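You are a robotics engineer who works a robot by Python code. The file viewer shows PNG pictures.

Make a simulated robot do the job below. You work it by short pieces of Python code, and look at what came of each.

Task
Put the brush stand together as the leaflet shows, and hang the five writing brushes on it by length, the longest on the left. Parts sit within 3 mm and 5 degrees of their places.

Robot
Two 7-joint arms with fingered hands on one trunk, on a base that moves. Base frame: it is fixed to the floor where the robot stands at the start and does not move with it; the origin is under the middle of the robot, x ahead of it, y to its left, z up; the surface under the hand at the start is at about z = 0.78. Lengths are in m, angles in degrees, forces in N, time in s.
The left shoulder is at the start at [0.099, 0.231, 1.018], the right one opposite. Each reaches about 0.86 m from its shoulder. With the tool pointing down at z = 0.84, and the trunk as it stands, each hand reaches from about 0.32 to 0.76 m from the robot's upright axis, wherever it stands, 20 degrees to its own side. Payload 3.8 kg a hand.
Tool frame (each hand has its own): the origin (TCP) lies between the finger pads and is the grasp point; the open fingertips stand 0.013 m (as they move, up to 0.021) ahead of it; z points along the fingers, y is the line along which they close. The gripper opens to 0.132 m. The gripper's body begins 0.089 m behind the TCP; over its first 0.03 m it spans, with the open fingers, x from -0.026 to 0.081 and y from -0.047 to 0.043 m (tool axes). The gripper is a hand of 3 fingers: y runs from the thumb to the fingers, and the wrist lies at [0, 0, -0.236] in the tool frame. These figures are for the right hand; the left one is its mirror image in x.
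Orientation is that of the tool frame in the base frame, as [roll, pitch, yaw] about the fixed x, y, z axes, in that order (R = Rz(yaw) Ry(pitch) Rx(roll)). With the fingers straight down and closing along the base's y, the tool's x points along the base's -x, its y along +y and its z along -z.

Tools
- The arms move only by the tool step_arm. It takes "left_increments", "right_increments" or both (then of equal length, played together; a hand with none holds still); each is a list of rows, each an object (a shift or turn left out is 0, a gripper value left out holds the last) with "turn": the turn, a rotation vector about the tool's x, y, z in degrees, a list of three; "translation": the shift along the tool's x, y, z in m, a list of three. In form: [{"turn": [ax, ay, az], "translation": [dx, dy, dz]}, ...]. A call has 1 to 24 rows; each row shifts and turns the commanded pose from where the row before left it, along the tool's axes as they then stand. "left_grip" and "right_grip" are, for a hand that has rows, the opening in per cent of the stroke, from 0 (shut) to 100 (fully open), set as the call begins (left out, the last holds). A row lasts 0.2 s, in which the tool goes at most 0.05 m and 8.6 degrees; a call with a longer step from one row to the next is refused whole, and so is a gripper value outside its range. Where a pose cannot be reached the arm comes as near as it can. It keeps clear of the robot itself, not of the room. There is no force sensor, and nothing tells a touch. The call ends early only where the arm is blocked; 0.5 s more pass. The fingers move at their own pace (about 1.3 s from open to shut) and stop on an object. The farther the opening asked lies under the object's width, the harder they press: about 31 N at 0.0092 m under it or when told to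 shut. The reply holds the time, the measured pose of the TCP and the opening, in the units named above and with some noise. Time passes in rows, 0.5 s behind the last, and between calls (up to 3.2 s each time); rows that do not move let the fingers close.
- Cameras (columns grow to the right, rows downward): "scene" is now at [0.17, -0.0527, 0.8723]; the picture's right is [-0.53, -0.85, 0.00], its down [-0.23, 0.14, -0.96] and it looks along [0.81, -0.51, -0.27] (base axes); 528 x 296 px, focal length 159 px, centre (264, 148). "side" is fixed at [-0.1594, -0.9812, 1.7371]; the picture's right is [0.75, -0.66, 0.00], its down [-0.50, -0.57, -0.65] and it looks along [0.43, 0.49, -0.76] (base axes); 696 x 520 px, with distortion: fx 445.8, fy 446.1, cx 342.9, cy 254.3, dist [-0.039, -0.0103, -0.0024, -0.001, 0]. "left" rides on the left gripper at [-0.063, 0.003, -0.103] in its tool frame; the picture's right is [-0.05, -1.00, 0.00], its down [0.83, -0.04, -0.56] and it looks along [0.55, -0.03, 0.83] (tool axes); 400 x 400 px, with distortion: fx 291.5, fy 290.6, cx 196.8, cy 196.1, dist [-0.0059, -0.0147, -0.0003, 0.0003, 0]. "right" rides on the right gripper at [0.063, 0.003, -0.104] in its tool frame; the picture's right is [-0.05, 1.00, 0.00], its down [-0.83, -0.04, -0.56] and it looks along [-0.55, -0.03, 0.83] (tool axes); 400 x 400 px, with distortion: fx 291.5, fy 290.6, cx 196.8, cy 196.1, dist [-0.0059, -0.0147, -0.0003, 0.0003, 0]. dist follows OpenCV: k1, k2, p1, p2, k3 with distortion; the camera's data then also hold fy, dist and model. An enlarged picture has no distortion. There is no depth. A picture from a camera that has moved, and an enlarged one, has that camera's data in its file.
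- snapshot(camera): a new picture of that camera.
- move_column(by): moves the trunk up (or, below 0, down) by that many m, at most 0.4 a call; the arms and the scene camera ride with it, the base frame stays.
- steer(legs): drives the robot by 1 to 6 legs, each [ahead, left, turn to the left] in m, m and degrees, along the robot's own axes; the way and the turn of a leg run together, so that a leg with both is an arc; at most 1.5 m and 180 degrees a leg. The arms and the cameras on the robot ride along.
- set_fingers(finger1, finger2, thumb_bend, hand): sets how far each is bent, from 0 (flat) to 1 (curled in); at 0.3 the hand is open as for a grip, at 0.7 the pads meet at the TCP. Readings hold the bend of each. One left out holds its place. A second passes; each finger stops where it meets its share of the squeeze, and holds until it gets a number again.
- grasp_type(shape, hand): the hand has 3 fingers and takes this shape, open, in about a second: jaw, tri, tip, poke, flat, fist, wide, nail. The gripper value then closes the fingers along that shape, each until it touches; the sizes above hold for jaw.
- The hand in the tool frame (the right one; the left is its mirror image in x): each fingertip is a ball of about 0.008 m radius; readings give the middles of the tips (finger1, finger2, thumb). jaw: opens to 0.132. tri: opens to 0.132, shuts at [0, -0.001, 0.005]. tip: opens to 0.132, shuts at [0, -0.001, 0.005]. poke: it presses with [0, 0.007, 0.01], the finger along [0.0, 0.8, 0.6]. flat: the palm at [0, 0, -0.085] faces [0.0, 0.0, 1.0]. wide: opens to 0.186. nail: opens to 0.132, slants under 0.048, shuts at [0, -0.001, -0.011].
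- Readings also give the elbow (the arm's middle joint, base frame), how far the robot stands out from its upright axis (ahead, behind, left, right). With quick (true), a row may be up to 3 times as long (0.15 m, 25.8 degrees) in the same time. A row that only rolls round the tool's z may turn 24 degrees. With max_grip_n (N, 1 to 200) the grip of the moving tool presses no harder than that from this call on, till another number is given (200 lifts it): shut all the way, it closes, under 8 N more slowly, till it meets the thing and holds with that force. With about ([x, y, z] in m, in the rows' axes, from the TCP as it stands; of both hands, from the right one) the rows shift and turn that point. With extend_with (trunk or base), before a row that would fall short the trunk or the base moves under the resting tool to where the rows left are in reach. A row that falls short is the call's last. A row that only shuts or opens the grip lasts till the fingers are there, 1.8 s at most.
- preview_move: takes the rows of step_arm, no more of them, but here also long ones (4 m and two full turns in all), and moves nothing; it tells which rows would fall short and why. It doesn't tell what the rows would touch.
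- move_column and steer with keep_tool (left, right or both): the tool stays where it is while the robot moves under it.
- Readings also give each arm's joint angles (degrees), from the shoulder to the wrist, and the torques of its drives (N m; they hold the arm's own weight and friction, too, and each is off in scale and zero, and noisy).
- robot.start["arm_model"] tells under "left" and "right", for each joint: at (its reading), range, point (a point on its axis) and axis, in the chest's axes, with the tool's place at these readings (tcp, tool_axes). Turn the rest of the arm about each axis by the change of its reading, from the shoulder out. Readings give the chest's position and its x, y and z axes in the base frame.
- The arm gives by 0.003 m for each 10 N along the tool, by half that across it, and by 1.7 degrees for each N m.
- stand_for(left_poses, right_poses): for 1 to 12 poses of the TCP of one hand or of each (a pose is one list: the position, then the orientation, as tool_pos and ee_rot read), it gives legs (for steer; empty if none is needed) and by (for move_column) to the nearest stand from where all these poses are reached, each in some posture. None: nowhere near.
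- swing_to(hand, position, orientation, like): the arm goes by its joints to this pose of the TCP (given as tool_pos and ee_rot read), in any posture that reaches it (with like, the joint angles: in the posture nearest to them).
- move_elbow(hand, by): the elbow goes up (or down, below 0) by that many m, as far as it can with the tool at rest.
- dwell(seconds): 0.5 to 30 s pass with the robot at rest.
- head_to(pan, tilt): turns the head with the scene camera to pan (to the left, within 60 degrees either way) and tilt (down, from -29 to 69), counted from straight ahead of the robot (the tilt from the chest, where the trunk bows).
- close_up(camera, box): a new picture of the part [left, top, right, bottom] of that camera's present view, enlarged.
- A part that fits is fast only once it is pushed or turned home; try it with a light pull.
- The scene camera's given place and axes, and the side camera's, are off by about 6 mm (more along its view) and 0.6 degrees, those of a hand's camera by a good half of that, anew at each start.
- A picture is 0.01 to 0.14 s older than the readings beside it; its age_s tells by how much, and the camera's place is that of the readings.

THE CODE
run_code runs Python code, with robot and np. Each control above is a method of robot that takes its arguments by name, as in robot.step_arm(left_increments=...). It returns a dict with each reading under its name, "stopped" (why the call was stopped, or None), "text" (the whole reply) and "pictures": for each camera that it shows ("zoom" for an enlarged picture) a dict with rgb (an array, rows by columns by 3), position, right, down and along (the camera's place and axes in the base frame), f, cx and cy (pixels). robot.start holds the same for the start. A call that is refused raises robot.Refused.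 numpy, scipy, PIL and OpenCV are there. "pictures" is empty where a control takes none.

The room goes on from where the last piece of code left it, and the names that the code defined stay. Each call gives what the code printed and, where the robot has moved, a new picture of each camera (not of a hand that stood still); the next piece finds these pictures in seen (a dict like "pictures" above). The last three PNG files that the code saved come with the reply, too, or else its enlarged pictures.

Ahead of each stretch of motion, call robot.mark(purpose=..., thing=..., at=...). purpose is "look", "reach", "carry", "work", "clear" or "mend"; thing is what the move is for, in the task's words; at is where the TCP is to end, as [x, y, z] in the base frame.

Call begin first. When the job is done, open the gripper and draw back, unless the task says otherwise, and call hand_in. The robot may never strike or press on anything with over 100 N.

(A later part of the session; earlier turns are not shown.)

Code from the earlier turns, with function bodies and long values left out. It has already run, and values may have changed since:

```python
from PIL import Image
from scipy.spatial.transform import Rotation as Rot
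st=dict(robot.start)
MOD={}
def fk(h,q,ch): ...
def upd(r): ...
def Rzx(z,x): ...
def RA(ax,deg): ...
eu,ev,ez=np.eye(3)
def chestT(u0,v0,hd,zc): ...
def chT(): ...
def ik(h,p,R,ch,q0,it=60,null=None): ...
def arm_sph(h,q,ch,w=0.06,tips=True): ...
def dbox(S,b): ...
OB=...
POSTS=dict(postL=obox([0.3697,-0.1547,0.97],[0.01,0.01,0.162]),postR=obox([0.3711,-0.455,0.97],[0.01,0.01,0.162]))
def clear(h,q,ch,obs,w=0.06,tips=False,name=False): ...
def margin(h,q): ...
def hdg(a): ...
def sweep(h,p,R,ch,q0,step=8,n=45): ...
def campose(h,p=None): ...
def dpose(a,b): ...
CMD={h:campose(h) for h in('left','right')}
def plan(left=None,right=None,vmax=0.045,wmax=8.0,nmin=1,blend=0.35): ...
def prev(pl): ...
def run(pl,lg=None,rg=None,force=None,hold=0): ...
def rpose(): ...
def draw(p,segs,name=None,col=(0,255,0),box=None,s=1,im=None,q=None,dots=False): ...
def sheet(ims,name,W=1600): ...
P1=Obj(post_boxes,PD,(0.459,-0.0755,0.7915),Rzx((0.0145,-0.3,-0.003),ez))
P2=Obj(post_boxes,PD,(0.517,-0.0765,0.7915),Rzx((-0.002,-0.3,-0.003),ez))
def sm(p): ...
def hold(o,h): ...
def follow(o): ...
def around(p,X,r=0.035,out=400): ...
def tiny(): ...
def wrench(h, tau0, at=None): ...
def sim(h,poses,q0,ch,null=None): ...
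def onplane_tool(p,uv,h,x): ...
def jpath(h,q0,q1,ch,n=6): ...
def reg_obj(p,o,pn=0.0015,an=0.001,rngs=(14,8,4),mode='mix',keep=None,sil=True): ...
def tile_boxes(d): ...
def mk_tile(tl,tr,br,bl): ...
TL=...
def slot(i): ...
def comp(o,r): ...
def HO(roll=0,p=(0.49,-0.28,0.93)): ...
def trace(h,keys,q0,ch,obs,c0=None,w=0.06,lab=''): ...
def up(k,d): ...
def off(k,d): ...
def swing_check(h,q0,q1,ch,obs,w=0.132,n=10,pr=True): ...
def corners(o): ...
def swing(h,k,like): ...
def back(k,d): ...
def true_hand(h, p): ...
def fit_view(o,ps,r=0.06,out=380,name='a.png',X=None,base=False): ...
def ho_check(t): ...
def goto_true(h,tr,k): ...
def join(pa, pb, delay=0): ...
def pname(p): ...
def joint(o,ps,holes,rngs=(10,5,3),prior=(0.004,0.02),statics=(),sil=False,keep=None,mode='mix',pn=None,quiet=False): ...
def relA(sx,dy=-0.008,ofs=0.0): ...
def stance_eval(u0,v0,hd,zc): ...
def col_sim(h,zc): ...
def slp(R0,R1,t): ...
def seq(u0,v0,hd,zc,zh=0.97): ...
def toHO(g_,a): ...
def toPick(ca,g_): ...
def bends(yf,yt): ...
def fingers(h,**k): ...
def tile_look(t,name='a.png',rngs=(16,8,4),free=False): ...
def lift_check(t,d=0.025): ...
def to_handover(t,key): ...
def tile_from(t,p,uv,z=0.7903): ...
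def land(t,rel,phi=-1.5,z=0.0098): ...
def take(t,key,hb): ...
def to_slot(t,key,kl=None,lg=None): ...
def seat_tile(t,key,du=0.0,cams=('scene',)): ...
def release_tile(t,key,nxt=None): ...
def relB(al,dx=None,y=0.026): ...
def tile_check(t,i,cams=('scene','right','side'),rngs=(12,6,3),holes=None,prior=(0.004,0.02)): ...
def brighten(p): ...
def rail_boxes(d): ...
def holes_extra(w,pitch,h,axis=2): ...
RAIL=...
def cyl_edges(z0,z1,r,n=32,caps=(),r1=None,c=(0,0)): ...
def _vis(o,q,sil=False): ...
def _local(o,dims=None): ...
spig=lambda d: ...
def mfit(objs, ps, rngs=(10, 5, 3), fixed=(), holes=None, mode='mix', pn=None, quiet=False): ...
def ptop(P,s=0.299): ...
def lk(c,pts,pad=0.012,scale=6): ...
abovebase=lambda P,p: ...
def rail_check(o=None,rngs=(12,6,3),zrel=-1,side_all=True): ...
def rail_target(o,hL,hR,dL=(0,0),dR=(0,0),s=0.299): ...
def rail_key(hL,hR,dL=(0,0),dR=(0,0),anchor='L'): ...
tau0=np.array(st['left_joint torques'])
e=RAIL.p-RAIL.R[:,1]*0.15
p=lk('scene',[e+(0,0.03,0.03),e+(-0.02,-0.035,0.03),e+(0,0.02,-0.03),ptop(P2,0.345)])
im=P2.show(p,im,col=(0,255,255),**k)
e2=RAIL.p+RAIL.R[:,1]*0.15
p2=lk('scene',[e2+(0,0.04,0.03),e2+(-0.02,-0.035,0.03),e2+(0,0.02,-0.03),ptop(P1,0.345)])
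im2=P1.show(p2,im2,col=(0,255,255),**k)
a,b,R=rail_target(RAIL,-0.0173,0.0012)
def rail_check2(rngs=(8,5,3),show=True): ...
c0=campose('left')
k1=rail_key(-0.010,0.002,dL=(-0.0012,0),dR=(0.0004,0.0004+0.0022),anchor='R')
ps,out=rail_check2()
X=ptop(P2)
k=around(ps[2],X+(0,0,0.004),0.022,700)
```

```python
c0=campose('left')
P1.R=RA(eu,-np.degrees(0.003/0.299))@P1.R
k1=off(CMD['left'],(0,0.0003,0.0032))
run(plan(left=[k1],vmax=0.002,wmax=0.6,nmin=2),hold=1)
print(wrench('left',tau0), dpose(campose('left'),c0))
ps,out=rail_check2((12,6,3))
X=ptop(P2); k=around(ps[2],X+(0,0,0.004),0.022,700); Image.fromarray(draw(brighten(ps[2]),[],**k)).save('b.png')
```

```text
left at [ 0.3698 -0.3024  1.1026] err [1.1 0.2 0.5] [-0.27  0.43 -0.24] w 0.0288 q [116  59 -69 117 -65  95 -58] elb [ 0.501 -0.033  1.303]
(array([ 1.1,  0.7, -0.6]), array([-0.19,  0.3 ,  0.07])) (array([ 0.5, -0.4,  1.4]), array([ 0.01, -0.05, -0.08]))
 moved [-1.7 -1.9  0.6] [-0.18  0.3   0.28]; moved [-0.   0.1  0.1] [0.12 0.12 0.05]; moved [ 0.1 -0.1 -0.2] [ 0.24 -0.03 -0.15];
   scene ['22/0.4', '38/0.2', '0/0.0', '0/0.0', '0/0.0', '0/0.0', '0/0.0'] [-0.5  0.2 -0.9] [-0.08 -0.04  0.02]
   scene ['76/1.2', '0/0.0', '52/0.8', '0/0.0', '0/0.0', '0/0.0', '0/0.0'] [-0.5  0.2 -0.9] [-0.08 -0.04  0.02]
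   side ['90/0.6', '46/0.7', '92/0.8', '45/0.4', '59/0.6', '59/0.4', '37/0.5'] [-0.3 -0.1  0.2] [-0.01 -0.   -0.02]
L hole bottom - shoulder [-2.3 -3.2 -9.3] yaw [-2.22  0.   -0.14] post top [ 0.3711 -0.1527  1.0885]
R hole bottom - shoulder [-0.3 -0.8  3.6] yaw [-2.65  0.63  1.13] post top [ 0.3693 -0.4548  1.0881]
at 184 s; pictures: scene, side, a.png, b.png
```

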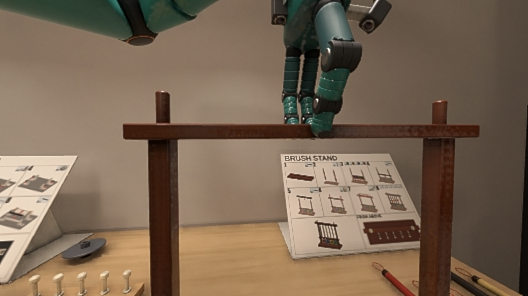

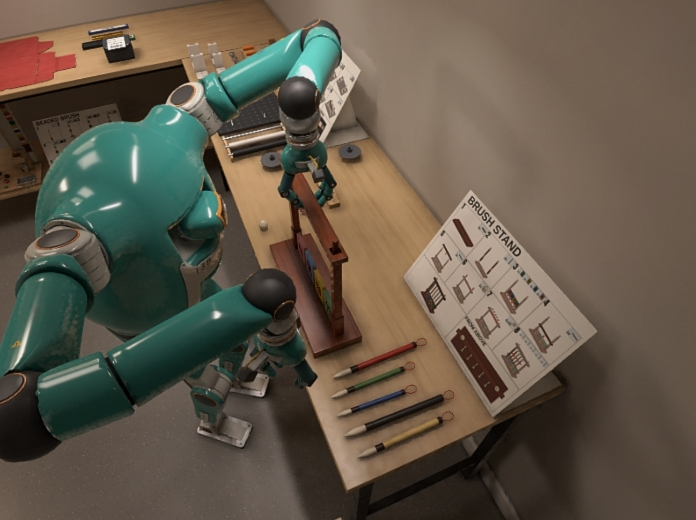

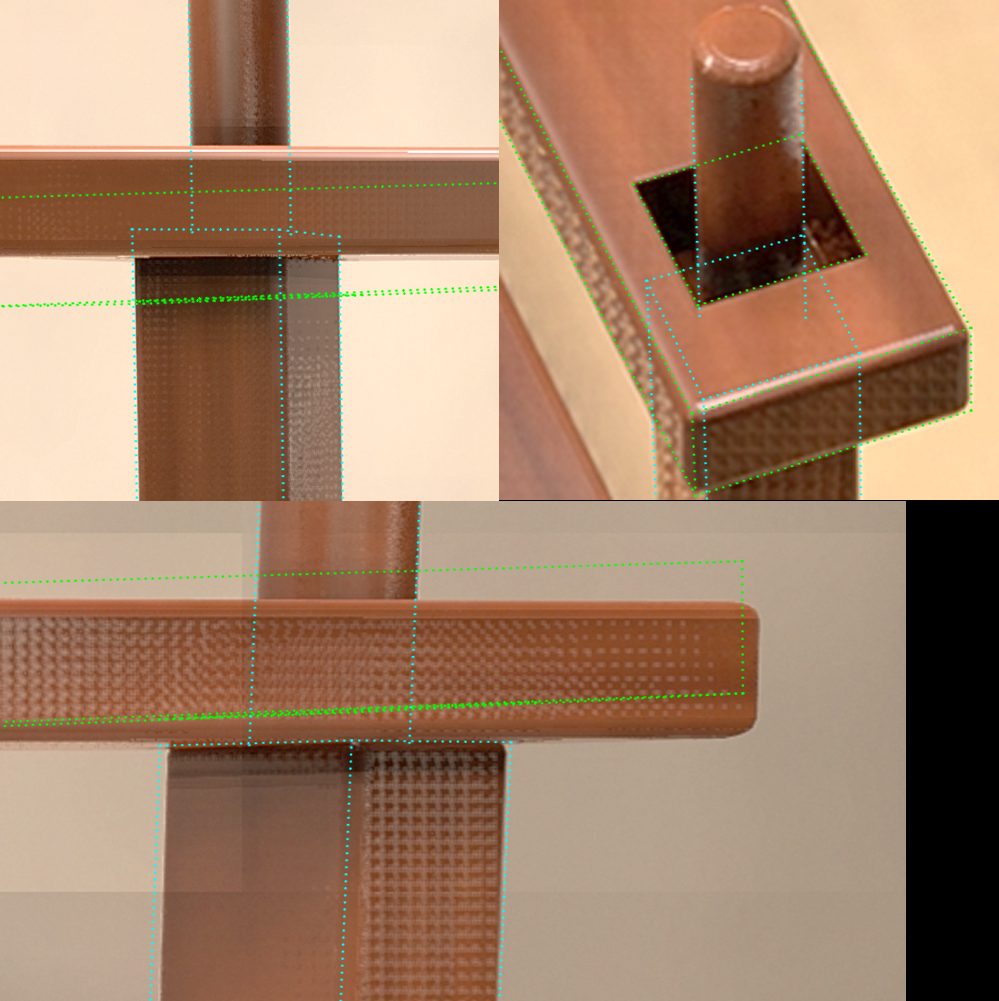

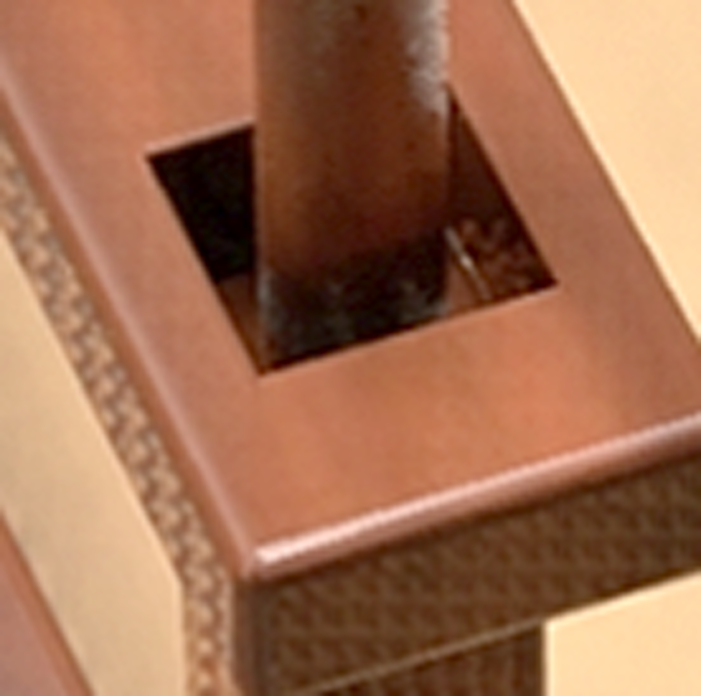

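```python
a,b,R=rail_target(RAIL,-0.004,-0.0005); RAIL.R=R; RAIL.p=b+R[:,1]*0.15+R[:,2]*RAIL.dims[2]/2+(0,0.001,0); hold(RAIL,'left')
ps,out=rail_check2((10,6,3))
print(Rot.from_matrix(RAIL.rel[1]).as_rotvec(degrees=True), dpose((RAIL.p,RAIL.R),(RAIL.p,np.eye(3))), CMD['left'][1][:,0])
X=ptop(P2); k=around(ps[1],X,0.022,900); Image.fromarray(draw(brighten(ps[1]),[],**k)[300:600]).save('b.png')
```

```text
moved [-0.3  0.9  0.9] [-0.08  0.15  0.28]; moved [0. 0. 0.] [-0.12  0.03  0.04]; moved [0.1 0.1 0. ] [-0.03  0.01 -0.14];
   scene ['56/0.3', '35/0.3', '0/0.0', '0/0.0', '0/0.0', '0/0.0', '0/0.0'] [-0.6  0.6 -0.4] [-0.07 -0.07 -0.03]
   scene ['85/0.9', '0/0.0', '53/0.9', '0/0.0', '0/0.0', '0/0.0', '0/0.0'] [-0.6  0.6 -0.4] [-0.07 -0.07 -0.03]
   side ['91/0.4', '46/0.6', '93/0.9', '45/0.5', '62/0.6', '58/0.4', '37/0.5'] [-0.3 -0.2  0.1] [-0.01 -0.   -0.02]
L hole bottom - shoulder [-1.2 -0.9 -3.3] yaw [-0.39 -0.25 -0.28] post top [ 0.3713 -0.152   1.0886]
R hole bottom - shoulder [0.3 1.7 0.6] yaw [-0.9   0.38  1.17] post top [ 0.3695 -0.4546  1.0881]
[-127.5259 -126.3889   -1.2378] (array([0., 0., 0.]), array([-0.66,  0.15, -0.05])) [ 0.0057  1.     -0.0025]
at 184 s; pictures: a.png, b.png
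```

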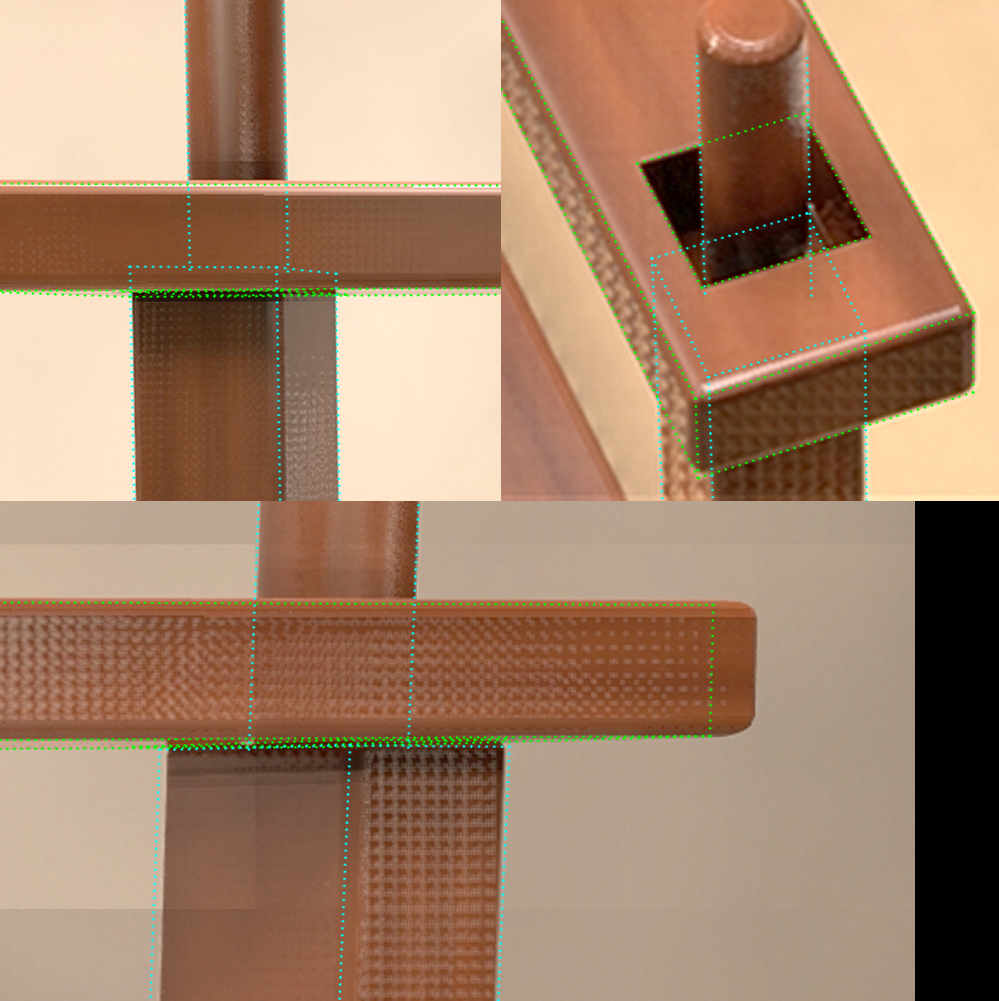

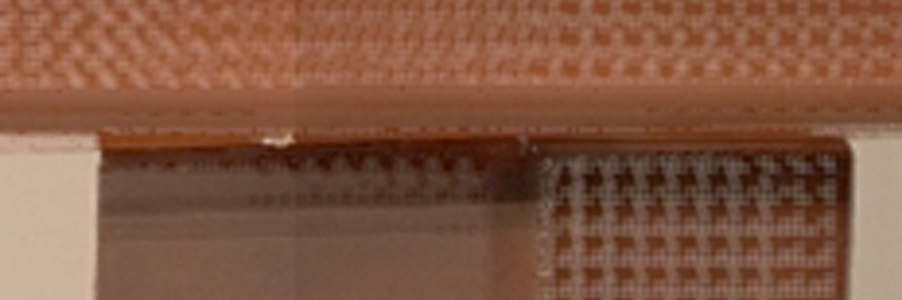

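```python
c0=campose('left')
k1=off(CMD['left'],(0.0002,0.0008,-0.0015)); k2=off(CMD['left'],(0.0003,0.0026,-0.0045))
run(plan(left=[k1,k2],vmax=0.0015,wmax=0.6,nmin=3),hold=1)
print(wrench('left',tau0), dpose(campose('left'),c0))
p=lk('scene',[ptop(P2)+(0,0.04,0.02),ptop(P2)+(0,-0.04,-0.02)]); p1=lk('scene',[ptop(P1)+(0,0.04,0.02),ptop(P1)+(0,-0.04,-0.03)]); p2=lk('side',[ptop(P2)+(0,0.04,0.02),ptop(P2)+(0,-0.04,-0.02)])
sheet([P.show(brighten(q),col=(0,255,255),**around(q,ptop(P),r,500)) for q,P,r in((p1,P1,0.03),(p,P2,0.04),(p2,P2,0.022))],'a.png')
```

```text
left at [ 0.3694 -0.2987  1.0979] err [0.4 1.2 0.3] [-0.24  0.41 -0.22] w 0.0288 q [116  59 -69 118 -65  94 -58] elb [ 0.501 -0.033  1.3  ]
(array([0.5, 0.7, 1.1]), array([-0.14,  0.18,  0.02])) (array([-0.4,  3.6, -4.7]), array([ 0.03, -0.01,  0.02]))
at 185 s; pictures: scene, left, side, a.png
```

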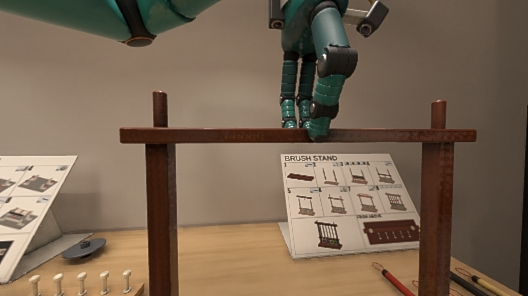

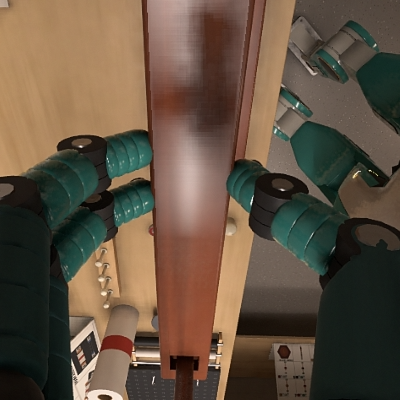

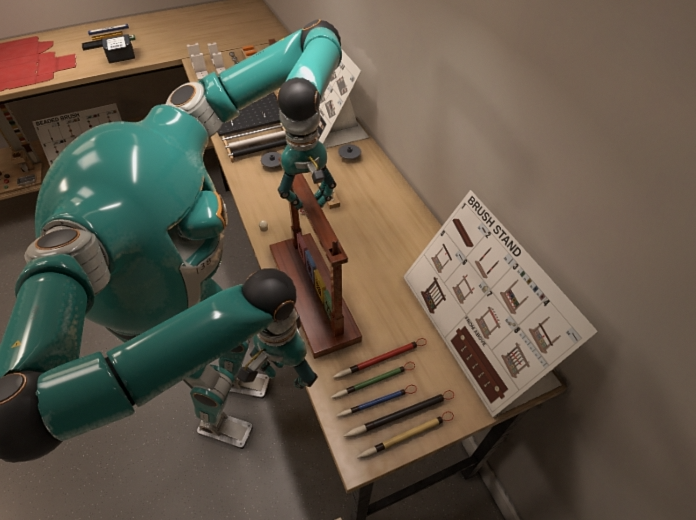

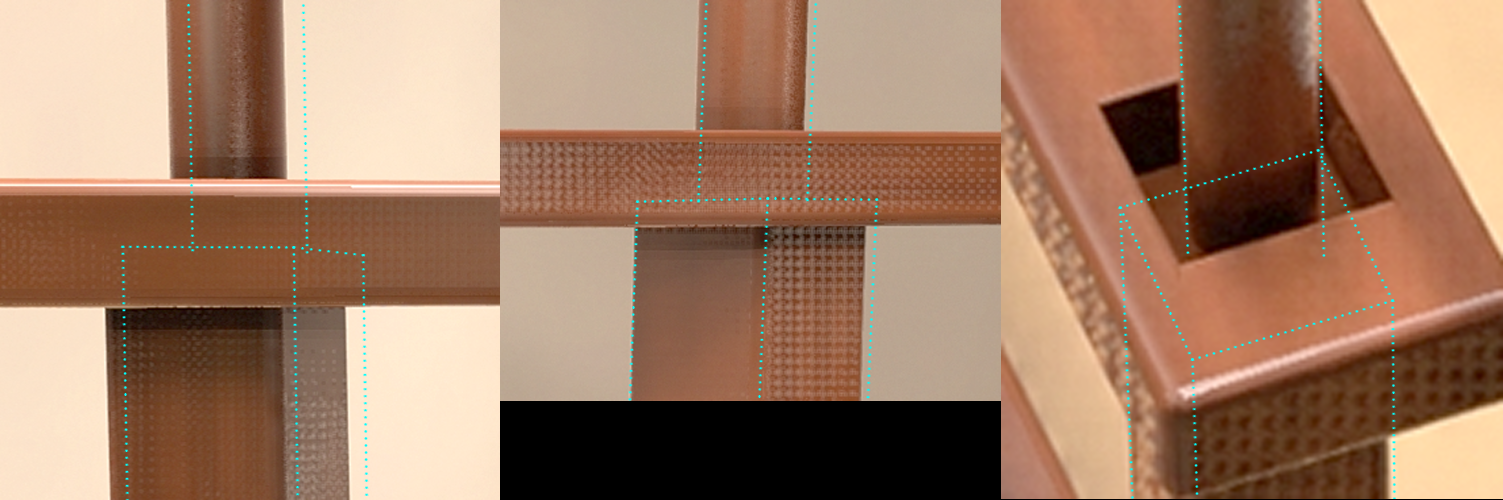

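```python
q0=np.array(st['left_joint angles']); ch=chT()
c=CMD['left']
kb=(np.array([c[0][0]+0.0003,c[0][1]-0.0022,c[0][2]-0.2046]),c[1])
obs={**{k:v for k,v in OB.items() if k not in('base',)},**POSTS}
q=trace('left',[kb],q0,ch,obs,w=0.03)
pl=plan(left=[kb]); Q,e=sim('left',pl['left'],q0,ch)
for q in Q: print(fk('left',q,ch)[0].round(3),fk('left',q,ch)[2][3].round(3),q.round(),[ (k,round(dbox(arm_sph('left',q,ch,0.03,False),b).min()*1000)) for k,b in POSTS.items()])
prev(pl)
tiny()
```

```text
left 6 rows q [ 97  52 -84 124 -94  79 -52] elb [ 0.52 -0.06  1.19] min clear 24 postL @5 end 24 margin 19 jump 6 err 0.0
[ 0.369 -0.3    1.075] [ 0.506 -0.037  1.291] [114.  59. -70. 120. -68.  92. -57.] [('postL', 104), ('postR', 72)]
[ 0.369 -0.301  1.031] [ 0.512 -0.04   1.27 ] [110.  58. -73. 123. -74.  88. -55.] [('postL', 91), ('postR', 57)]
[ 0.369 -0.301  0.986] [ 0.517 -0.045  1.247] [106.  56. -77. 124. -80.  85. -54.] [('postL', 73), ('postR', 56)]
[ 0.369 -0.302  0.942] [ 0.521 -0.05   1.222] [102.  55. -80. 125. -87.  82. -53.] [('postL', 45), ('postR', 56)]
[ 0.369 -0.302  0.909] [ 0.522 -0.054  1.203] [ 99.  53. -83. 124. -92.  80. -52.] [('postL', 29), ('postR', 55)]
[ 0.369 -0.302  0.893] [ 0.523 -0.056  1.193] [ 97.  52. -84. 124. -94.  79. -52.] [('postL', 24), ('postR', 55)]
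6 rows: every row is in reach
at 185 s; pictures: scene, side, z.png
```

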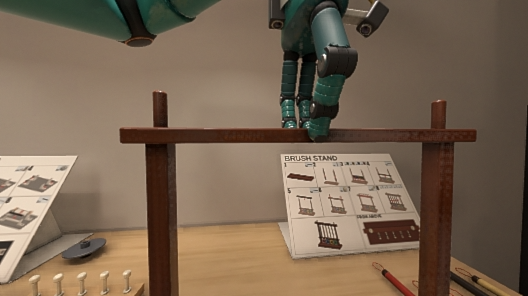

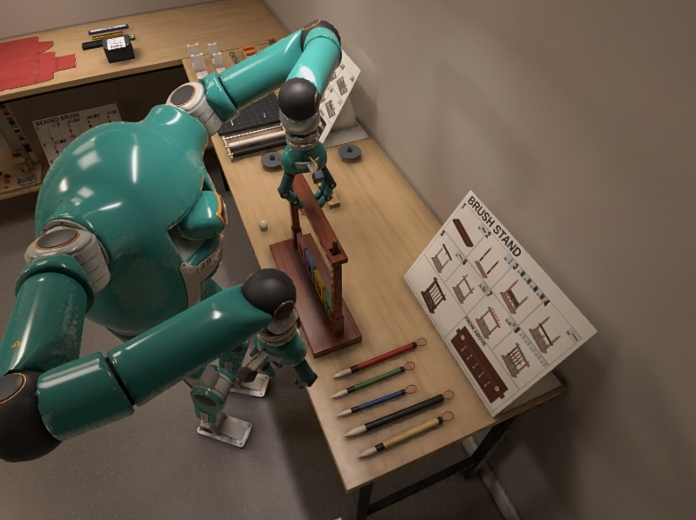

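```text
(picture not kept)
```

```python
k1=(np.array([kb[0][0],kb[0][1]+0.0005,c[0][2]-0.03]),c[1]); k2=(np.array([kb[0][0],kb[0][1],c[0][2]-0.11]),c[1])
run(plan(left=[k1,k2],vmax=0.012))
print(wrench('left',tau0))
r=upd(robot.head_to(pan=30,tilt=32)) if False else None
tiny()
```

```text
left at [ 0.3695 -0.3014  0.9883] err [0.2 0.7 0.7] [-0.17  0.47 -0.28] w 0.029 q [106  57 -76 124 -80  85 -54] elb [ 0.519 -0.042  1.246]
(array([ 2.1, -2.9,  0.9]), array([0.78, 0.63, 0.04]))
at 187 s; pictures: scene, left, side, z.png
```

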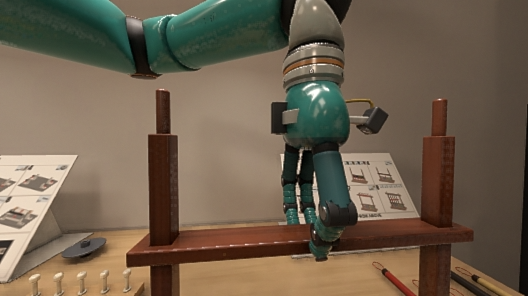

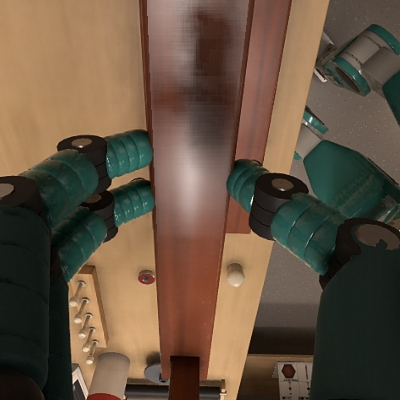

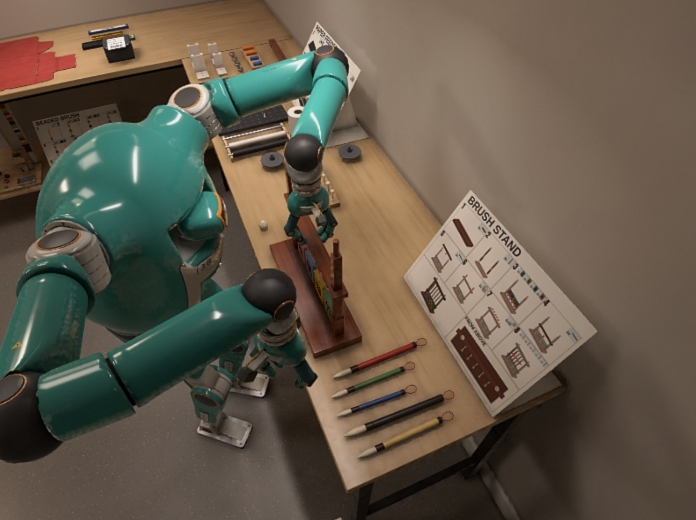

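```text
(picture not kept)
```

```python
upd(robot.head_to(pan=22,tilt=32))
k2=(np.array([kb[0][0],kb[0][1],kb[0][2]+0.014]),c[1])
run(plan(left=[k2],vmax=0.012))
print(wrench('left',tau0))
follow(RAIL); print(RAIL.p)
p=lk('scene',[(0.35,-0.12,0.92),(0.35,-0.49,0.92),(0.33,-0.12,0.81),(0.33,-0.49,0.81)],0.005,scale=4)
Image.fromarray(brighten(p)['rgb']).save('a.png')
```

```text
left at [ 0.3708 -0.3016  0.9082] err [1.5 0.5 1.2] [-0.28  0.46 -0.23] w 0.029 q [ 98  53 -83 124 -92  79 -52] elb [ 0.524 -0.052  1.199]
(array([ 4.7, -4. , -1. ]), array([1.11, 1.11, 0.08]))
[ 0.3709 -0.302   0.8993]
at 191 s; pictures: scene, left, side, a.png
```

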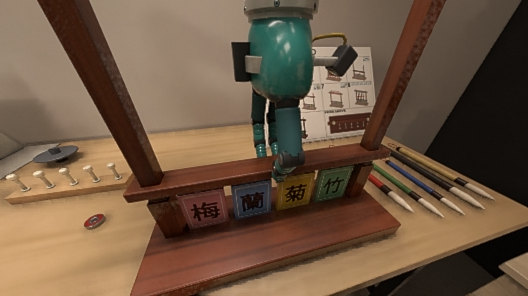

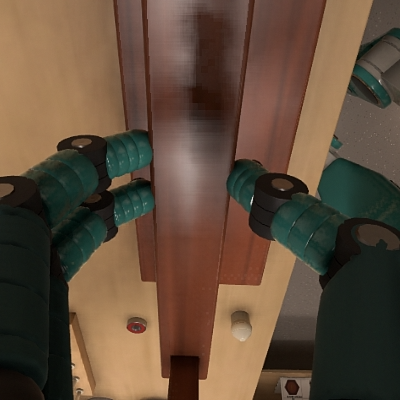

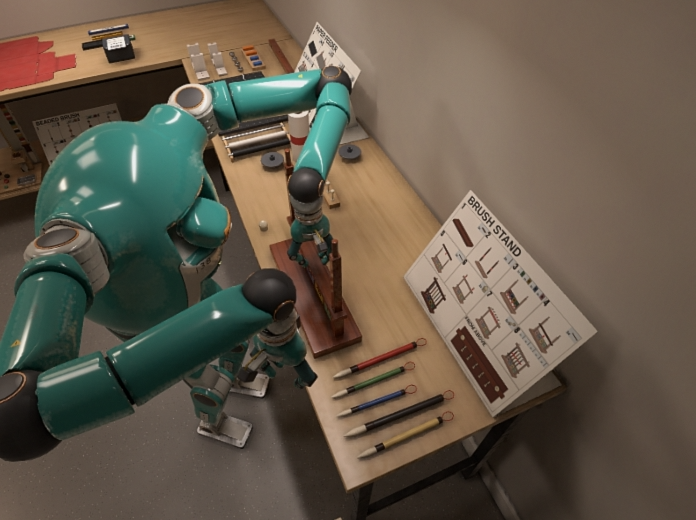

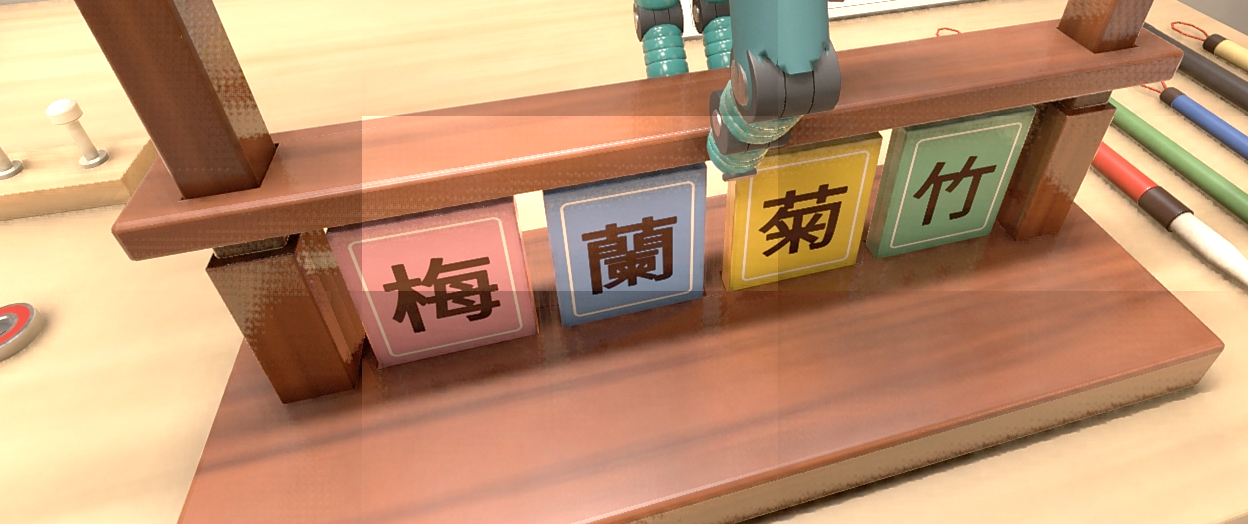

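```python
tau0=np.array(st['left_joint torques'])
k2=(np.array([kb[0][0]-0.0005,kb[0][1],kb[0][2]-0.0025]),c[1])
run(plan(left=[k2],vmax=0.005),hold=1)
print(wrench('left',tau0))
follow(RAIL); print(RAIL.p)
p=lk('scene',[(0.35,-0.12,0.92),(0.35,-0.49,0.92),(0.33,-0.12,0.81),(0.33,-0.49,0.81)],0.005,scale=4)
p2=lk('side',[(0.37,-0.49,0.92),(0.35,-0.42,0.80),(0.33,-0.49,0.81),(0.39,-0.42,0.92)],0.005)
sheet([brighten(p)['rgb'],brighten(p2)['rgb']],'a.png',1300)
```

```text
left at [ 0.3699 -0.3013  0.8942] err [1.1 0.8 3.7] [-0.26  0.27 -0.1 ] w 0.0286 q [ 96  52 -84 124 -94  78 -52] elb [ 0.524 -0.052  1.191]
(array([ 0.1, -0.5,  6. ]), array([ 0.17, -0.12,  0.07]))
[ 0.37   -0.3018  0.8853]
at 192 s; pictures: scene, left, side, a.png
```

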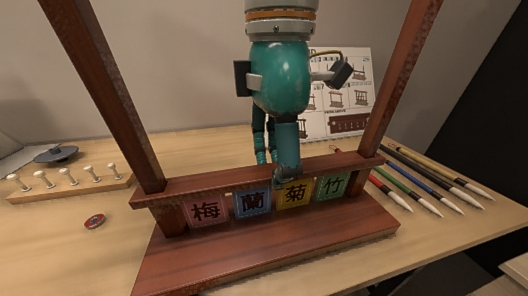

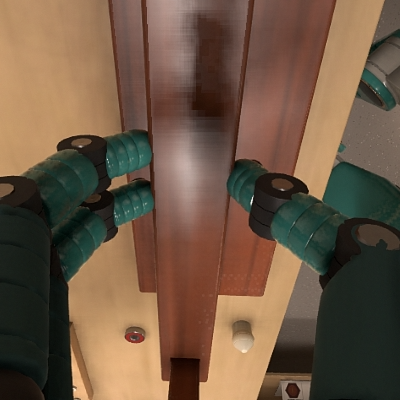

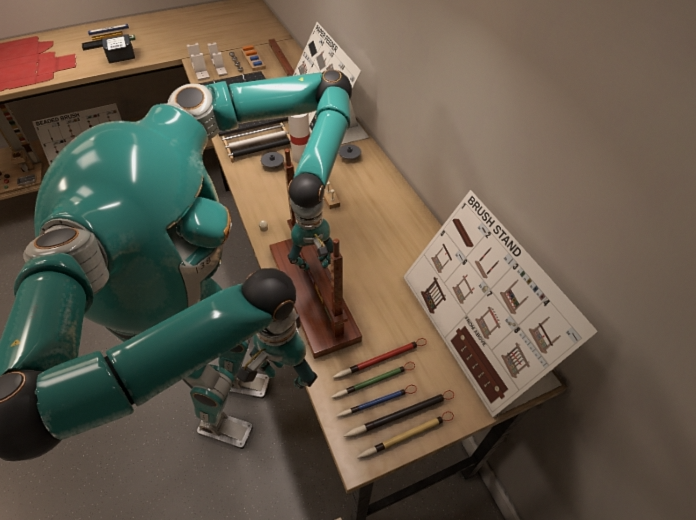

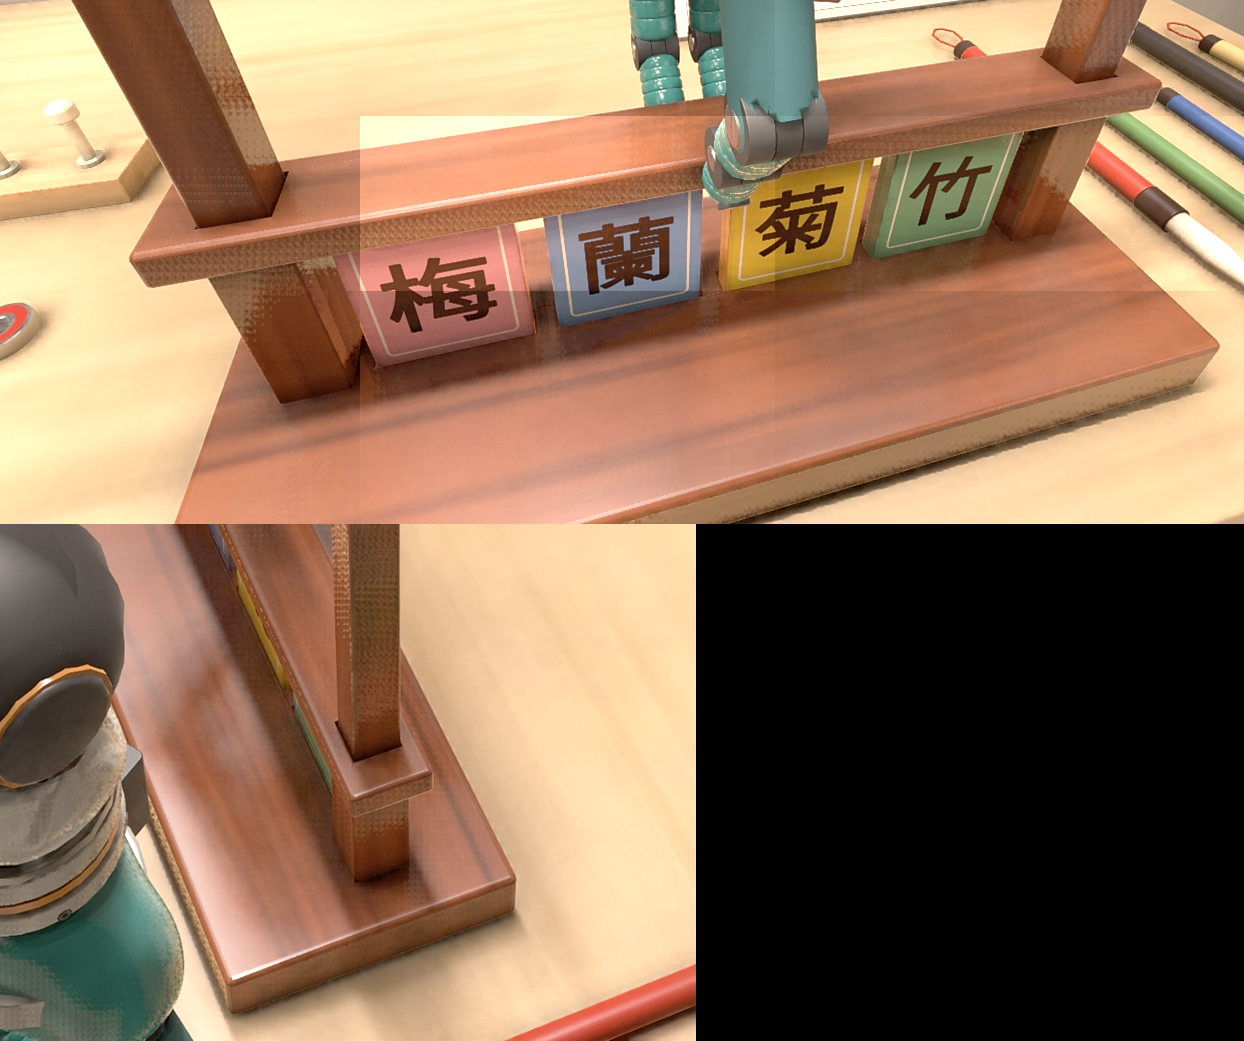

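```python
print(st['stands out'],st['trunk travel left (down, up)'],rpose(),chT()[0])
u0,v0,h0=rpose(); ch=chT()
def relp(rp,a,l,z): return np.array([rp[0],rp[1],0])+RA(ez,rp[2])@np.array([a,l,z])
obs={**OB,**POSTS}
qL=np.array(st['left_joint angles']); qR=np.array(st['right_joint angles'])
c=CMD['left']
kL=[up(c,0.03),(np.array([0.375,-0.30,1.12]),c[1]),(relp(rpose(),0.43,0.22,1.19),Rzx(-ez,hdg(h0+90)))]
q1=trace('left',kL,qL,ch,obs,w=0.055)
for hx in (180,215,251,270):
    kR=[(relp(rpose(),0.42,-0.25,1.19),Rzx(-ez,hdg(h0+hx)))]
    q2=trace('right',kR,qR,ch,obs,w=0.05,lab=str(hx))
for k,b in OB.items(): print(k,b[0].round(3),b[1].round(3))
p=lk('side',[(0.3,0.3,0.78),(0.8,0.3,0.78),(0.3,1.2,0.78),(0.8,1.2,0.9)],0.0)
Image.fromarray(brighten(p)['rgb']).save('a.png')
```

```text
[0.484, 0.28, 0.448, 0.561] [-0.459, 0.022] (np.float64(0.02804222028393812), np.float64(-0.16505903150554072), -36.3) [ 0.0286 -0.1635  1.1646]
 left 11 rows q [ 114   70  -61   96  -66  112 -121] elb [0.5  0.03 1.3 ] min clear 30 postL @0 end 134 margin 2 jump 13 err 0.0
180 right 11 rows q [129  79 -85  99 -59 103 141] elb [-0.06 -0.66  1.34] min clear 159 postR @5 end 180 margin 11 jump 7 err 0.1
215 right 6 rows q [127  79 -81  99 -60 105 106] elb [-0.06 -0.66  1.34] min clear 166 postR @0 end 186 margin 10 jump 7 err 0.0
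251 right 6 rows q [125  78 -78  99 -61 106  71] elb [-0.06 -0.67  1.33] min clear 167 postR @0 end 207 margin 9 jump 4 err 0.0
270 right 6 rows q [124  78 -77  99 -61 106  52] elb [-0.06 -0.67  1.33] min clear 168 postR @0 end 221 margin 8 jump 4 err 0.0
table [0.535 0.2   0.76 ] [0.275 1.    0.02 ]
wall [0.915 0.    1.   ] [0.1 3.  1. ]
leaf [ 0.678 -0.561  0.914] [0.151 0.211 0.003]
leaf2 [0.67  0.484 0.917] [0.152 0.213 0.003]
roll [0.519 0.258 0.87 ] [0.031 0.031 0.091]
pegs [0.534 0.077 0.808] [0.018 0.1   0.028]
base [ 0.358 -0.305  0.794] [0.061 0.185 0.014]
flange [0.42 0.27 0.8 ] [0.042 0.042 0.02 ]
flange2 [0.685 0.207 0.8  ] [0.042 0.042 0.02 ]
rollers [0.4   0.375 0.8  ] [0.13 0.06 0.02]
plate [0.405 0.63  0.8  ] [0.14 0.18 0.02]
at 192 s; pictures: a.png
```

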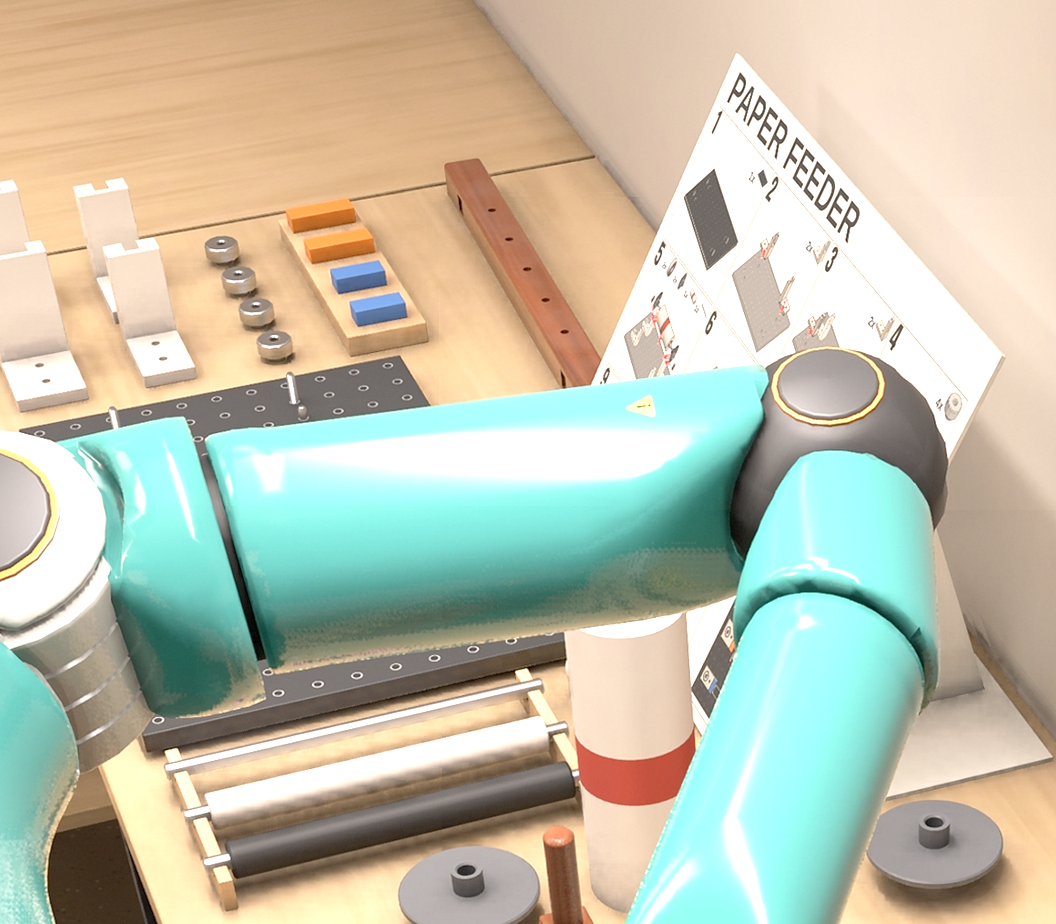

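```python
def tilt(R,deg,ax): return RA(ax,deg)@R
ax=hdg(h0+90)
kL=[up(c,0.03),(np.array([0.375,-0.30,1.10]),c[1]),(relp(rpose(),0.44,0.20,1.19),tilt(Rzx(-ez,hdg(h0+90)),-25,ax))]
print(kL[-1][1][:,2])
q1=trace('left',kL,qL,ch,obs,w=0.055)
kR=[(relp(rpose(),0.42,-0.25,1.19),tilt(Rzx(-ez,hdg(h0+251)),-25,ax))]
q2=trace('right',kR,qR,ch,obs,w=0.05)
# at the far stand
for (ur,vr) in((0.0,0.72),(0.0,0.80),(0.03,0.76)):
    ch2=chestT(ur,vr,0,1.01); print('stand',ur,vr)
    c0=(relp((ur,vr,0),0.44,0.20,1.035),tilt(Rzx(-ez,ev),-25,ev))
    qa,e=ik('left',*c0,ch2,q1); print(qa.round(),e)
    kp=(np.array([0.665,0.97,0.80]),Rzx(-ez,ev))
    qb=trace('left',[up(kp,0.1),kp],qa,ch2,OB,c0,0.06,'pick')
    kh=(relp((ur,vr,0),0.55,0.13,1.15),Rzx(eu,ev))
    qc=trace('left',[up(kp,0.1),kh],qb,ch2,OB,kp,0.03,'up')
    c0=(relp((ur,vr,0),0.42,-0.25,1.035),tilt(Rzx(-ez,hdg(251)),-25,ev))
    qa,e=ik('right',*c0,ch2,q2); print(qa.round(),e)
    for hx in(180,225,270):
        kp=(np.array([0.543,0.452,0.80]),Rzx(-ez,hdg(hx)))
        trace('right',[up(kp,0.1),kp],qa,ch2,{k:v for k,v in OB.items() if k not in('table',)},c0,0.04,'cap%d'%hx)
for (ur,vr,hd) in((-0.2,-0.42,0),(-0.2,-0.32,0),(-0.15,-0.42,0),(-0.15,-0.32,0),(-0.25,-0.35,0)):
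    ch3=chestT(ur,vr,hd,1.01); kh=(relp((ur,vr,hd),0.55,0.13,1.15),Rzx(hdg(hd),hdg(hd+90)))
    kp=(np.array([0.367,-0.304,1.102]),Rzx(eu,ev))
    trace('left',[up(kp,0.05),kp],qc,ch3,{**OB,**POSTS},kh,0.03,str((ur,vr,hd)))
tiny()
```

```text
[ 0.3406 -0.2502 -0.9063]
 left 12 rows q [ 116   77  -61  118  -81   97 -112] elb [0.49 0.07 1.31] min clear 29 postL @0 end 112 margin 15 jump 9 err 0.0
 right 6 rows q [125  90 -74 122 -76  91  80] elb [-0.13 -0.67  1.32] min clear 169 postR @0 end 203 margin 21 jump 3 err 0.0
stand 0.0 0.72
[ 132.   83.  -51.  126.  -76.  105. -104.] 4.98162386498411e-06
pick left 10 rows q [ 112   55  -68   60  -91   94 -150] elb [0.39 1.09 1.02] min clear 58 table @9 end 58 margin 10 jump 15 err 0.1
up left 15 rows q [ 130   72  -63  139 -151  100  -93] elb [0.34 1.15 1.12] min clear 80 table @0 end 148 margin 4 jump 12 err 0.1
[141.  97. -63. 130. -71.  99.  86.] 6.355805306215237e-06
cap180 right 13 rows q [117  78 -83 100 -81  83 137] elb [0.32 0.26 1.07] min clear 18 plate @12 end 18 margin 15 jump 6 err 0.0
cap225 right 9 rows q [116  78 -82 100 -81  84  92] elb [0.32 0.25 1.06] min clear 17 plate @8 end 17 margin 16 jump 8 err 0.0
cap270 right 8 rows q [115  78 -80 100 -82  84  47] elb [0.32 0.25 1.06] min clear 17 plate @7 end 17 margin 16 jump 9 err 0.1
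stand 0.0 0.8
[ 132.   83.  -51.  126.  -76.  105. -104.] 4.981623865151257e-06
pick left 10 rows q [ 115   47  -69   58  -92   94 -143] elb [0.41 1.12 1.02] min clear 58 table @9 end 58 margin 10 jump 15 err 0.1
up left 15 rows q [ 132   72  -65  139 -151   99  -92] elb [0.33 1.23 1.13] min clear 80 table @0 end 148 margin 4 jump 12 err 0.1
[141.  97. -63. 130. -71.  99.  86.] 6.355805306449133e-06
cap180 right 13 rows q [115  86 -84  96 -80  82 125] elb [0.28 0.31 1.07] min clear 17 plate @12 end 17 margin 15 jump 5 err 0.0
cap225 right 9 rows q [114  86 -83  96 -80  83  80] elb [0.28 0.31 1.07] min clear 17 plate @8 end 17 margin 16 jump 9 err 0.0
cap270 right 9 rows q [113  86 -81  96 -81  83  35] elb [0.28 0.31 1.07] min clear 17 plate @8 end 17 margin 16 jump 10 err 0.0
stand 0.03 0.76
[ 132.   83.  -51.  126.  -76.  105. -104.] 4.981623865365192e-06
pick left 9 rows q [ 111   57  -68   72  -90   93 -140] elb [0.42 1.14 1.02] min clear 58 table @8 end 58 margin 10 jump 13 err 0.1
up left 15 rows q [ 131   72  -63  139 -151   99  -93] elb [0.37 1.19 1.12] min clear 80 table @0 end 148 margin 4 jump 10 err 0.0
[141.  97. -63. 130. -71.  99.  86.] 6.35580530627173e-06
cap180 right 13 rows q [116  87 -84 106 -81  82 135] elb [0.31 0.27 1.07] min clear 18 plate @12 end 18 margin 15 jump 6 err 0.0
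cap225 right 9 rows q [115  87 -82 106 -81  82  90] elb [0.31 0.27 1.07] min clear 17 plate @8 end 17 margin 15 jump 6 err 0.0
cap270 right 8 rows q [114  87 -81 106 -81  83  45] elb [0.31 0.26 1.07] min clear 17 plate @7 end 17 margin 16 jump 10 err 0.0
(-0.2, -0.42, 0) left 3 rows q [ 126   68  -69  139 -161  100  -89] elb [ 0.16 -0.01  1.1 ] min clear 104 postR @2 end 104 margin 3 jump 4 err 0.0
(-0.2, -0.32, 0) left 6 rows q [ 132   48  -73  127 -162  109  -87] elb [ 0.2  -0.01  1.11] min clear 59 postL @0 end 104 margin 1 jump 7 err 0.0
(-0.15, -0.42, 0) left 3 rows q [ 112   57  -48  144 -164  115 -104] elb [ 0.24 -0.04  1.03] min clear 92 postR @2 end 92 margin 0 jump 18 err 11.5
(-0.15, -0.32, 0) left 6 rows q [ 144   47  -82  135 -151  115  -74] elb [ 0.23 -0.03  1.16] min clear 33 postL @0 end 77 margin 0 jump 7 err 0.0
(-0.25, -0.35, 0) left 5 rows q [ 129   54  -74  123 -164   98  -89] elb [ 0.14 -0.01  1.1 ] min clear 104 postR @4 end 104 margin 0 jump 7 err 0.0
at 192 s; pictures: z.png
```

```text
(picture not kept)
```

```python
print(MOD['left']['lim'].T)
for (ur,vr,hd,zc) in((-0.2,-0.40,0,1.01),(-0.25,-0.35,0,1.01),(-0.2,-0.4,0,1.16)):
  ch3=chestT(ur,vr,hd,zc); print('stand',ur,vr,zc,'shoulder',fk('left',qc,ch3)[2][1].round(3))
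  for ph in(0,-20,-35):
    kp=(np.array([0.367,-0.304,1.102]),Rzx(hdg(ph),hdg(ph+90)))
    q,e=ik('left',*kp,ch3,qc); br=sweep('left',*kp,ch3,q,step=14)
    print(' heading',ph,'e %.4f'%e)
    for q in br[::2]: print('   ',q.round().astype(int),fk('left',q,ch3)[2][3].round(2),'m %d'%margin('left',q),clear('left',q,ch3,{**OB,**POSTS},0.03,name=True))
tiny()
```

```text
[[ -66.  -23. -147.    2. -164. -115. -172.]
 [ 170.  147.  147.  144.  164.  115.  172.]]
stand -0.2 -0.4 1.01 shoulder [-0.101 -0.167  1.019]
 heading 0 e 0.0001
    [ 167   62 -116  137 -151   90  -60] [ 0.1  -0.04  1.24] m 3 (np.float64(0.10471015501446196), 'postR')
    [ 151   66  -98  137 -155   96  -71] [ 0.13 -0.02  1.19] m 6 (np.float64(0.10470470286504768), 'postR')
    [ 135   65  -79  137 -159  101  -83] [ 0.16 -0.01  1.13] m 5 (np.float64(0.10470859126314702), 'postR')
    [ 120   61  -61  137 -164  105  -95] [ 0.18 -0.01  1.07] m 0 (np.float64(0.1046971847775334), 'postR')
 heading -20 e 0.0000
    [ 135   83  -83  141 -163   65  -82] [0.09 0.07 1.13] m 1 (np.float64(0.09922247517981567), 'postL')
    [ 118   81  -63  140 -160   68  -92] [0.11 0.07 1.08] m 3 (np.float64(0.09922624568424411), 'postL')
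    [ 103   75  -44  140 -158   72 -102] [0.12 0.07 1.03] m 4 (np.float64(0.09923267898564293), 'postL')
    [  91   64  -28  139 -158   77 -117] [0.14 0.04 0.97] m 4 (np.float64(0.09924600949962904), 'postL')
    [  84   48  -15  139 -160   83 -133] [ 0.16 -0.01  0.89] m 4 (np.float64(0.09923633458088059), 'postL')
    [  80   31   -6  138 -164   89 -151] [ 0.16 -0.08  0.84] m 0 (np.float64(0.06478753884614569), 'table')
 heading -35 e 0.0000
    [ 120   92  -70  136 -162   37  -89] [0.05 0.11 1.1 ] m 1 (np.float64(0.06894448138469007), 'postL')
    [ 104   89  -51  136 -156   39  -99] [0.06 0.11 1.06] m 8 (np.float64(0.06894661154915521), 'postL')
    [  90   83  -33  135 -149   44 -111] [0.08 0.1  1.02] m 9 (np.float64(0.06895908242876084), 'postL')
    [  81   72  -18  134 -142   51 -126] [0.1  0.08 0.96] m 9 (np.float64(0.06896596096964981), 'postL')
    [  76   56   -7  134 -139   62 -142] [0.12 0.04 0.89] m 10 (np.float64(0.0689496624713347), 'postL')
    [  75   39    3  134 -140   74 -157] [ 0.14 -0.03  0.84] m 10 (np.float64(0.06894643979303995), 'postL')
    [  77   21   12  134 -144   86 -172] [ 0.15 -0.12  0.81] m 0 (np.float64(0.06420899926372586), 'table')
stand -0.25 -0.35 1.01 shoulder [-0.151 -0.117  1.019]
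 heading 0 e 0.0000
    [ 166   51 -119  123 -149   83  -57] [ 0.07 -0.05  1.25] m 3 (np.float64(0.10471877125619478), 'postR')
    [ 152   55 -101  123 -155   90  -70] [ 0.11 -0.02  1.19] m 9 (np.float64(0.10471229475621432), 'postR')
    [ 137   56  -83  123 -161   95  -82] [ 0.13 -0.01  1.13] m 3 (np.float64(0.10471354968868851), 'postR')
 heading -20 e 0.0000
    [ 128   70  -77  128 -164   66  -87] [0.1  0.07 1.11] m 0 (np.float64(0.09922815582707381), 'postL')
    [ 113   66  -58  128 -163   70 -100] [0.11 0.07 1.05] m 0 (np.float64(0.09923145781189059), 'postL')
    [ 100   57  -40  127 -164   74 -114] [0.13 0.05 0.98] m 0 (np.float64(0.09924237484373609), 'postL')
 heading -35 e 0.0000
    [ 123   79  -74  125 -164   40  -90] [0.07 0.11 1.09] m 0 (np.float64(0.06894643178300147), 'postL')
    [ 109   75  -55  125 -157   43 -104] [0.08 0.11 1.05] m 7 (np.float64(0.06894842208130511), 'postL')
    [  96   67  -38  124 -151   48 -119] [0.09 0.1  0.99] m 12 (np.float64(0.06895683807874275), 'postL')
    [  87   56  -23  123 -147   55 -135] [0.1  0.07 0.93] m 16 (np.float64(0.06895976563012146), 'postL')
    [  82   41  -11  123 -147   64 -151] [0.11 0.01 0.87] m 17 (np.float64(0.06895301216697594), 'postL')
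    [  81   24    0  123 -149   74 -168] [ 0.11 -0.07  0.83] m 4 (np.float64(0.0689519730263727), 'postL')
stand -0.2 -0.4 1.16 shoulder [-0.156 -0.167  1.183]
 heading 0 e 0.0000
    [ 139   34 -138  127 -164   92  -27] [ 0.11 -0.16  1.36] m 0 (np.float64(0.09896346318447762), 'body')
 heading -20 e 0.0190
    [  36   15   -5  128 -164   56 -172] [-0.01 -0.1   0.88] m 0 (np.float64(0.08536029326675401), 'postL')
 heading -35 e 0.0000
    [  37   31  -10  124 -147   44 -169] [-0.   -0.02  0.91] m 3 (np.float64(0.06893379183148499), 'postL')
    [  41   45  -19  124 -155   37 -149] [0.01 0.03 0.96] m 8 (np.float64(0.06893835269293494), 'postL')
at 192 s; pictures: z.png
```

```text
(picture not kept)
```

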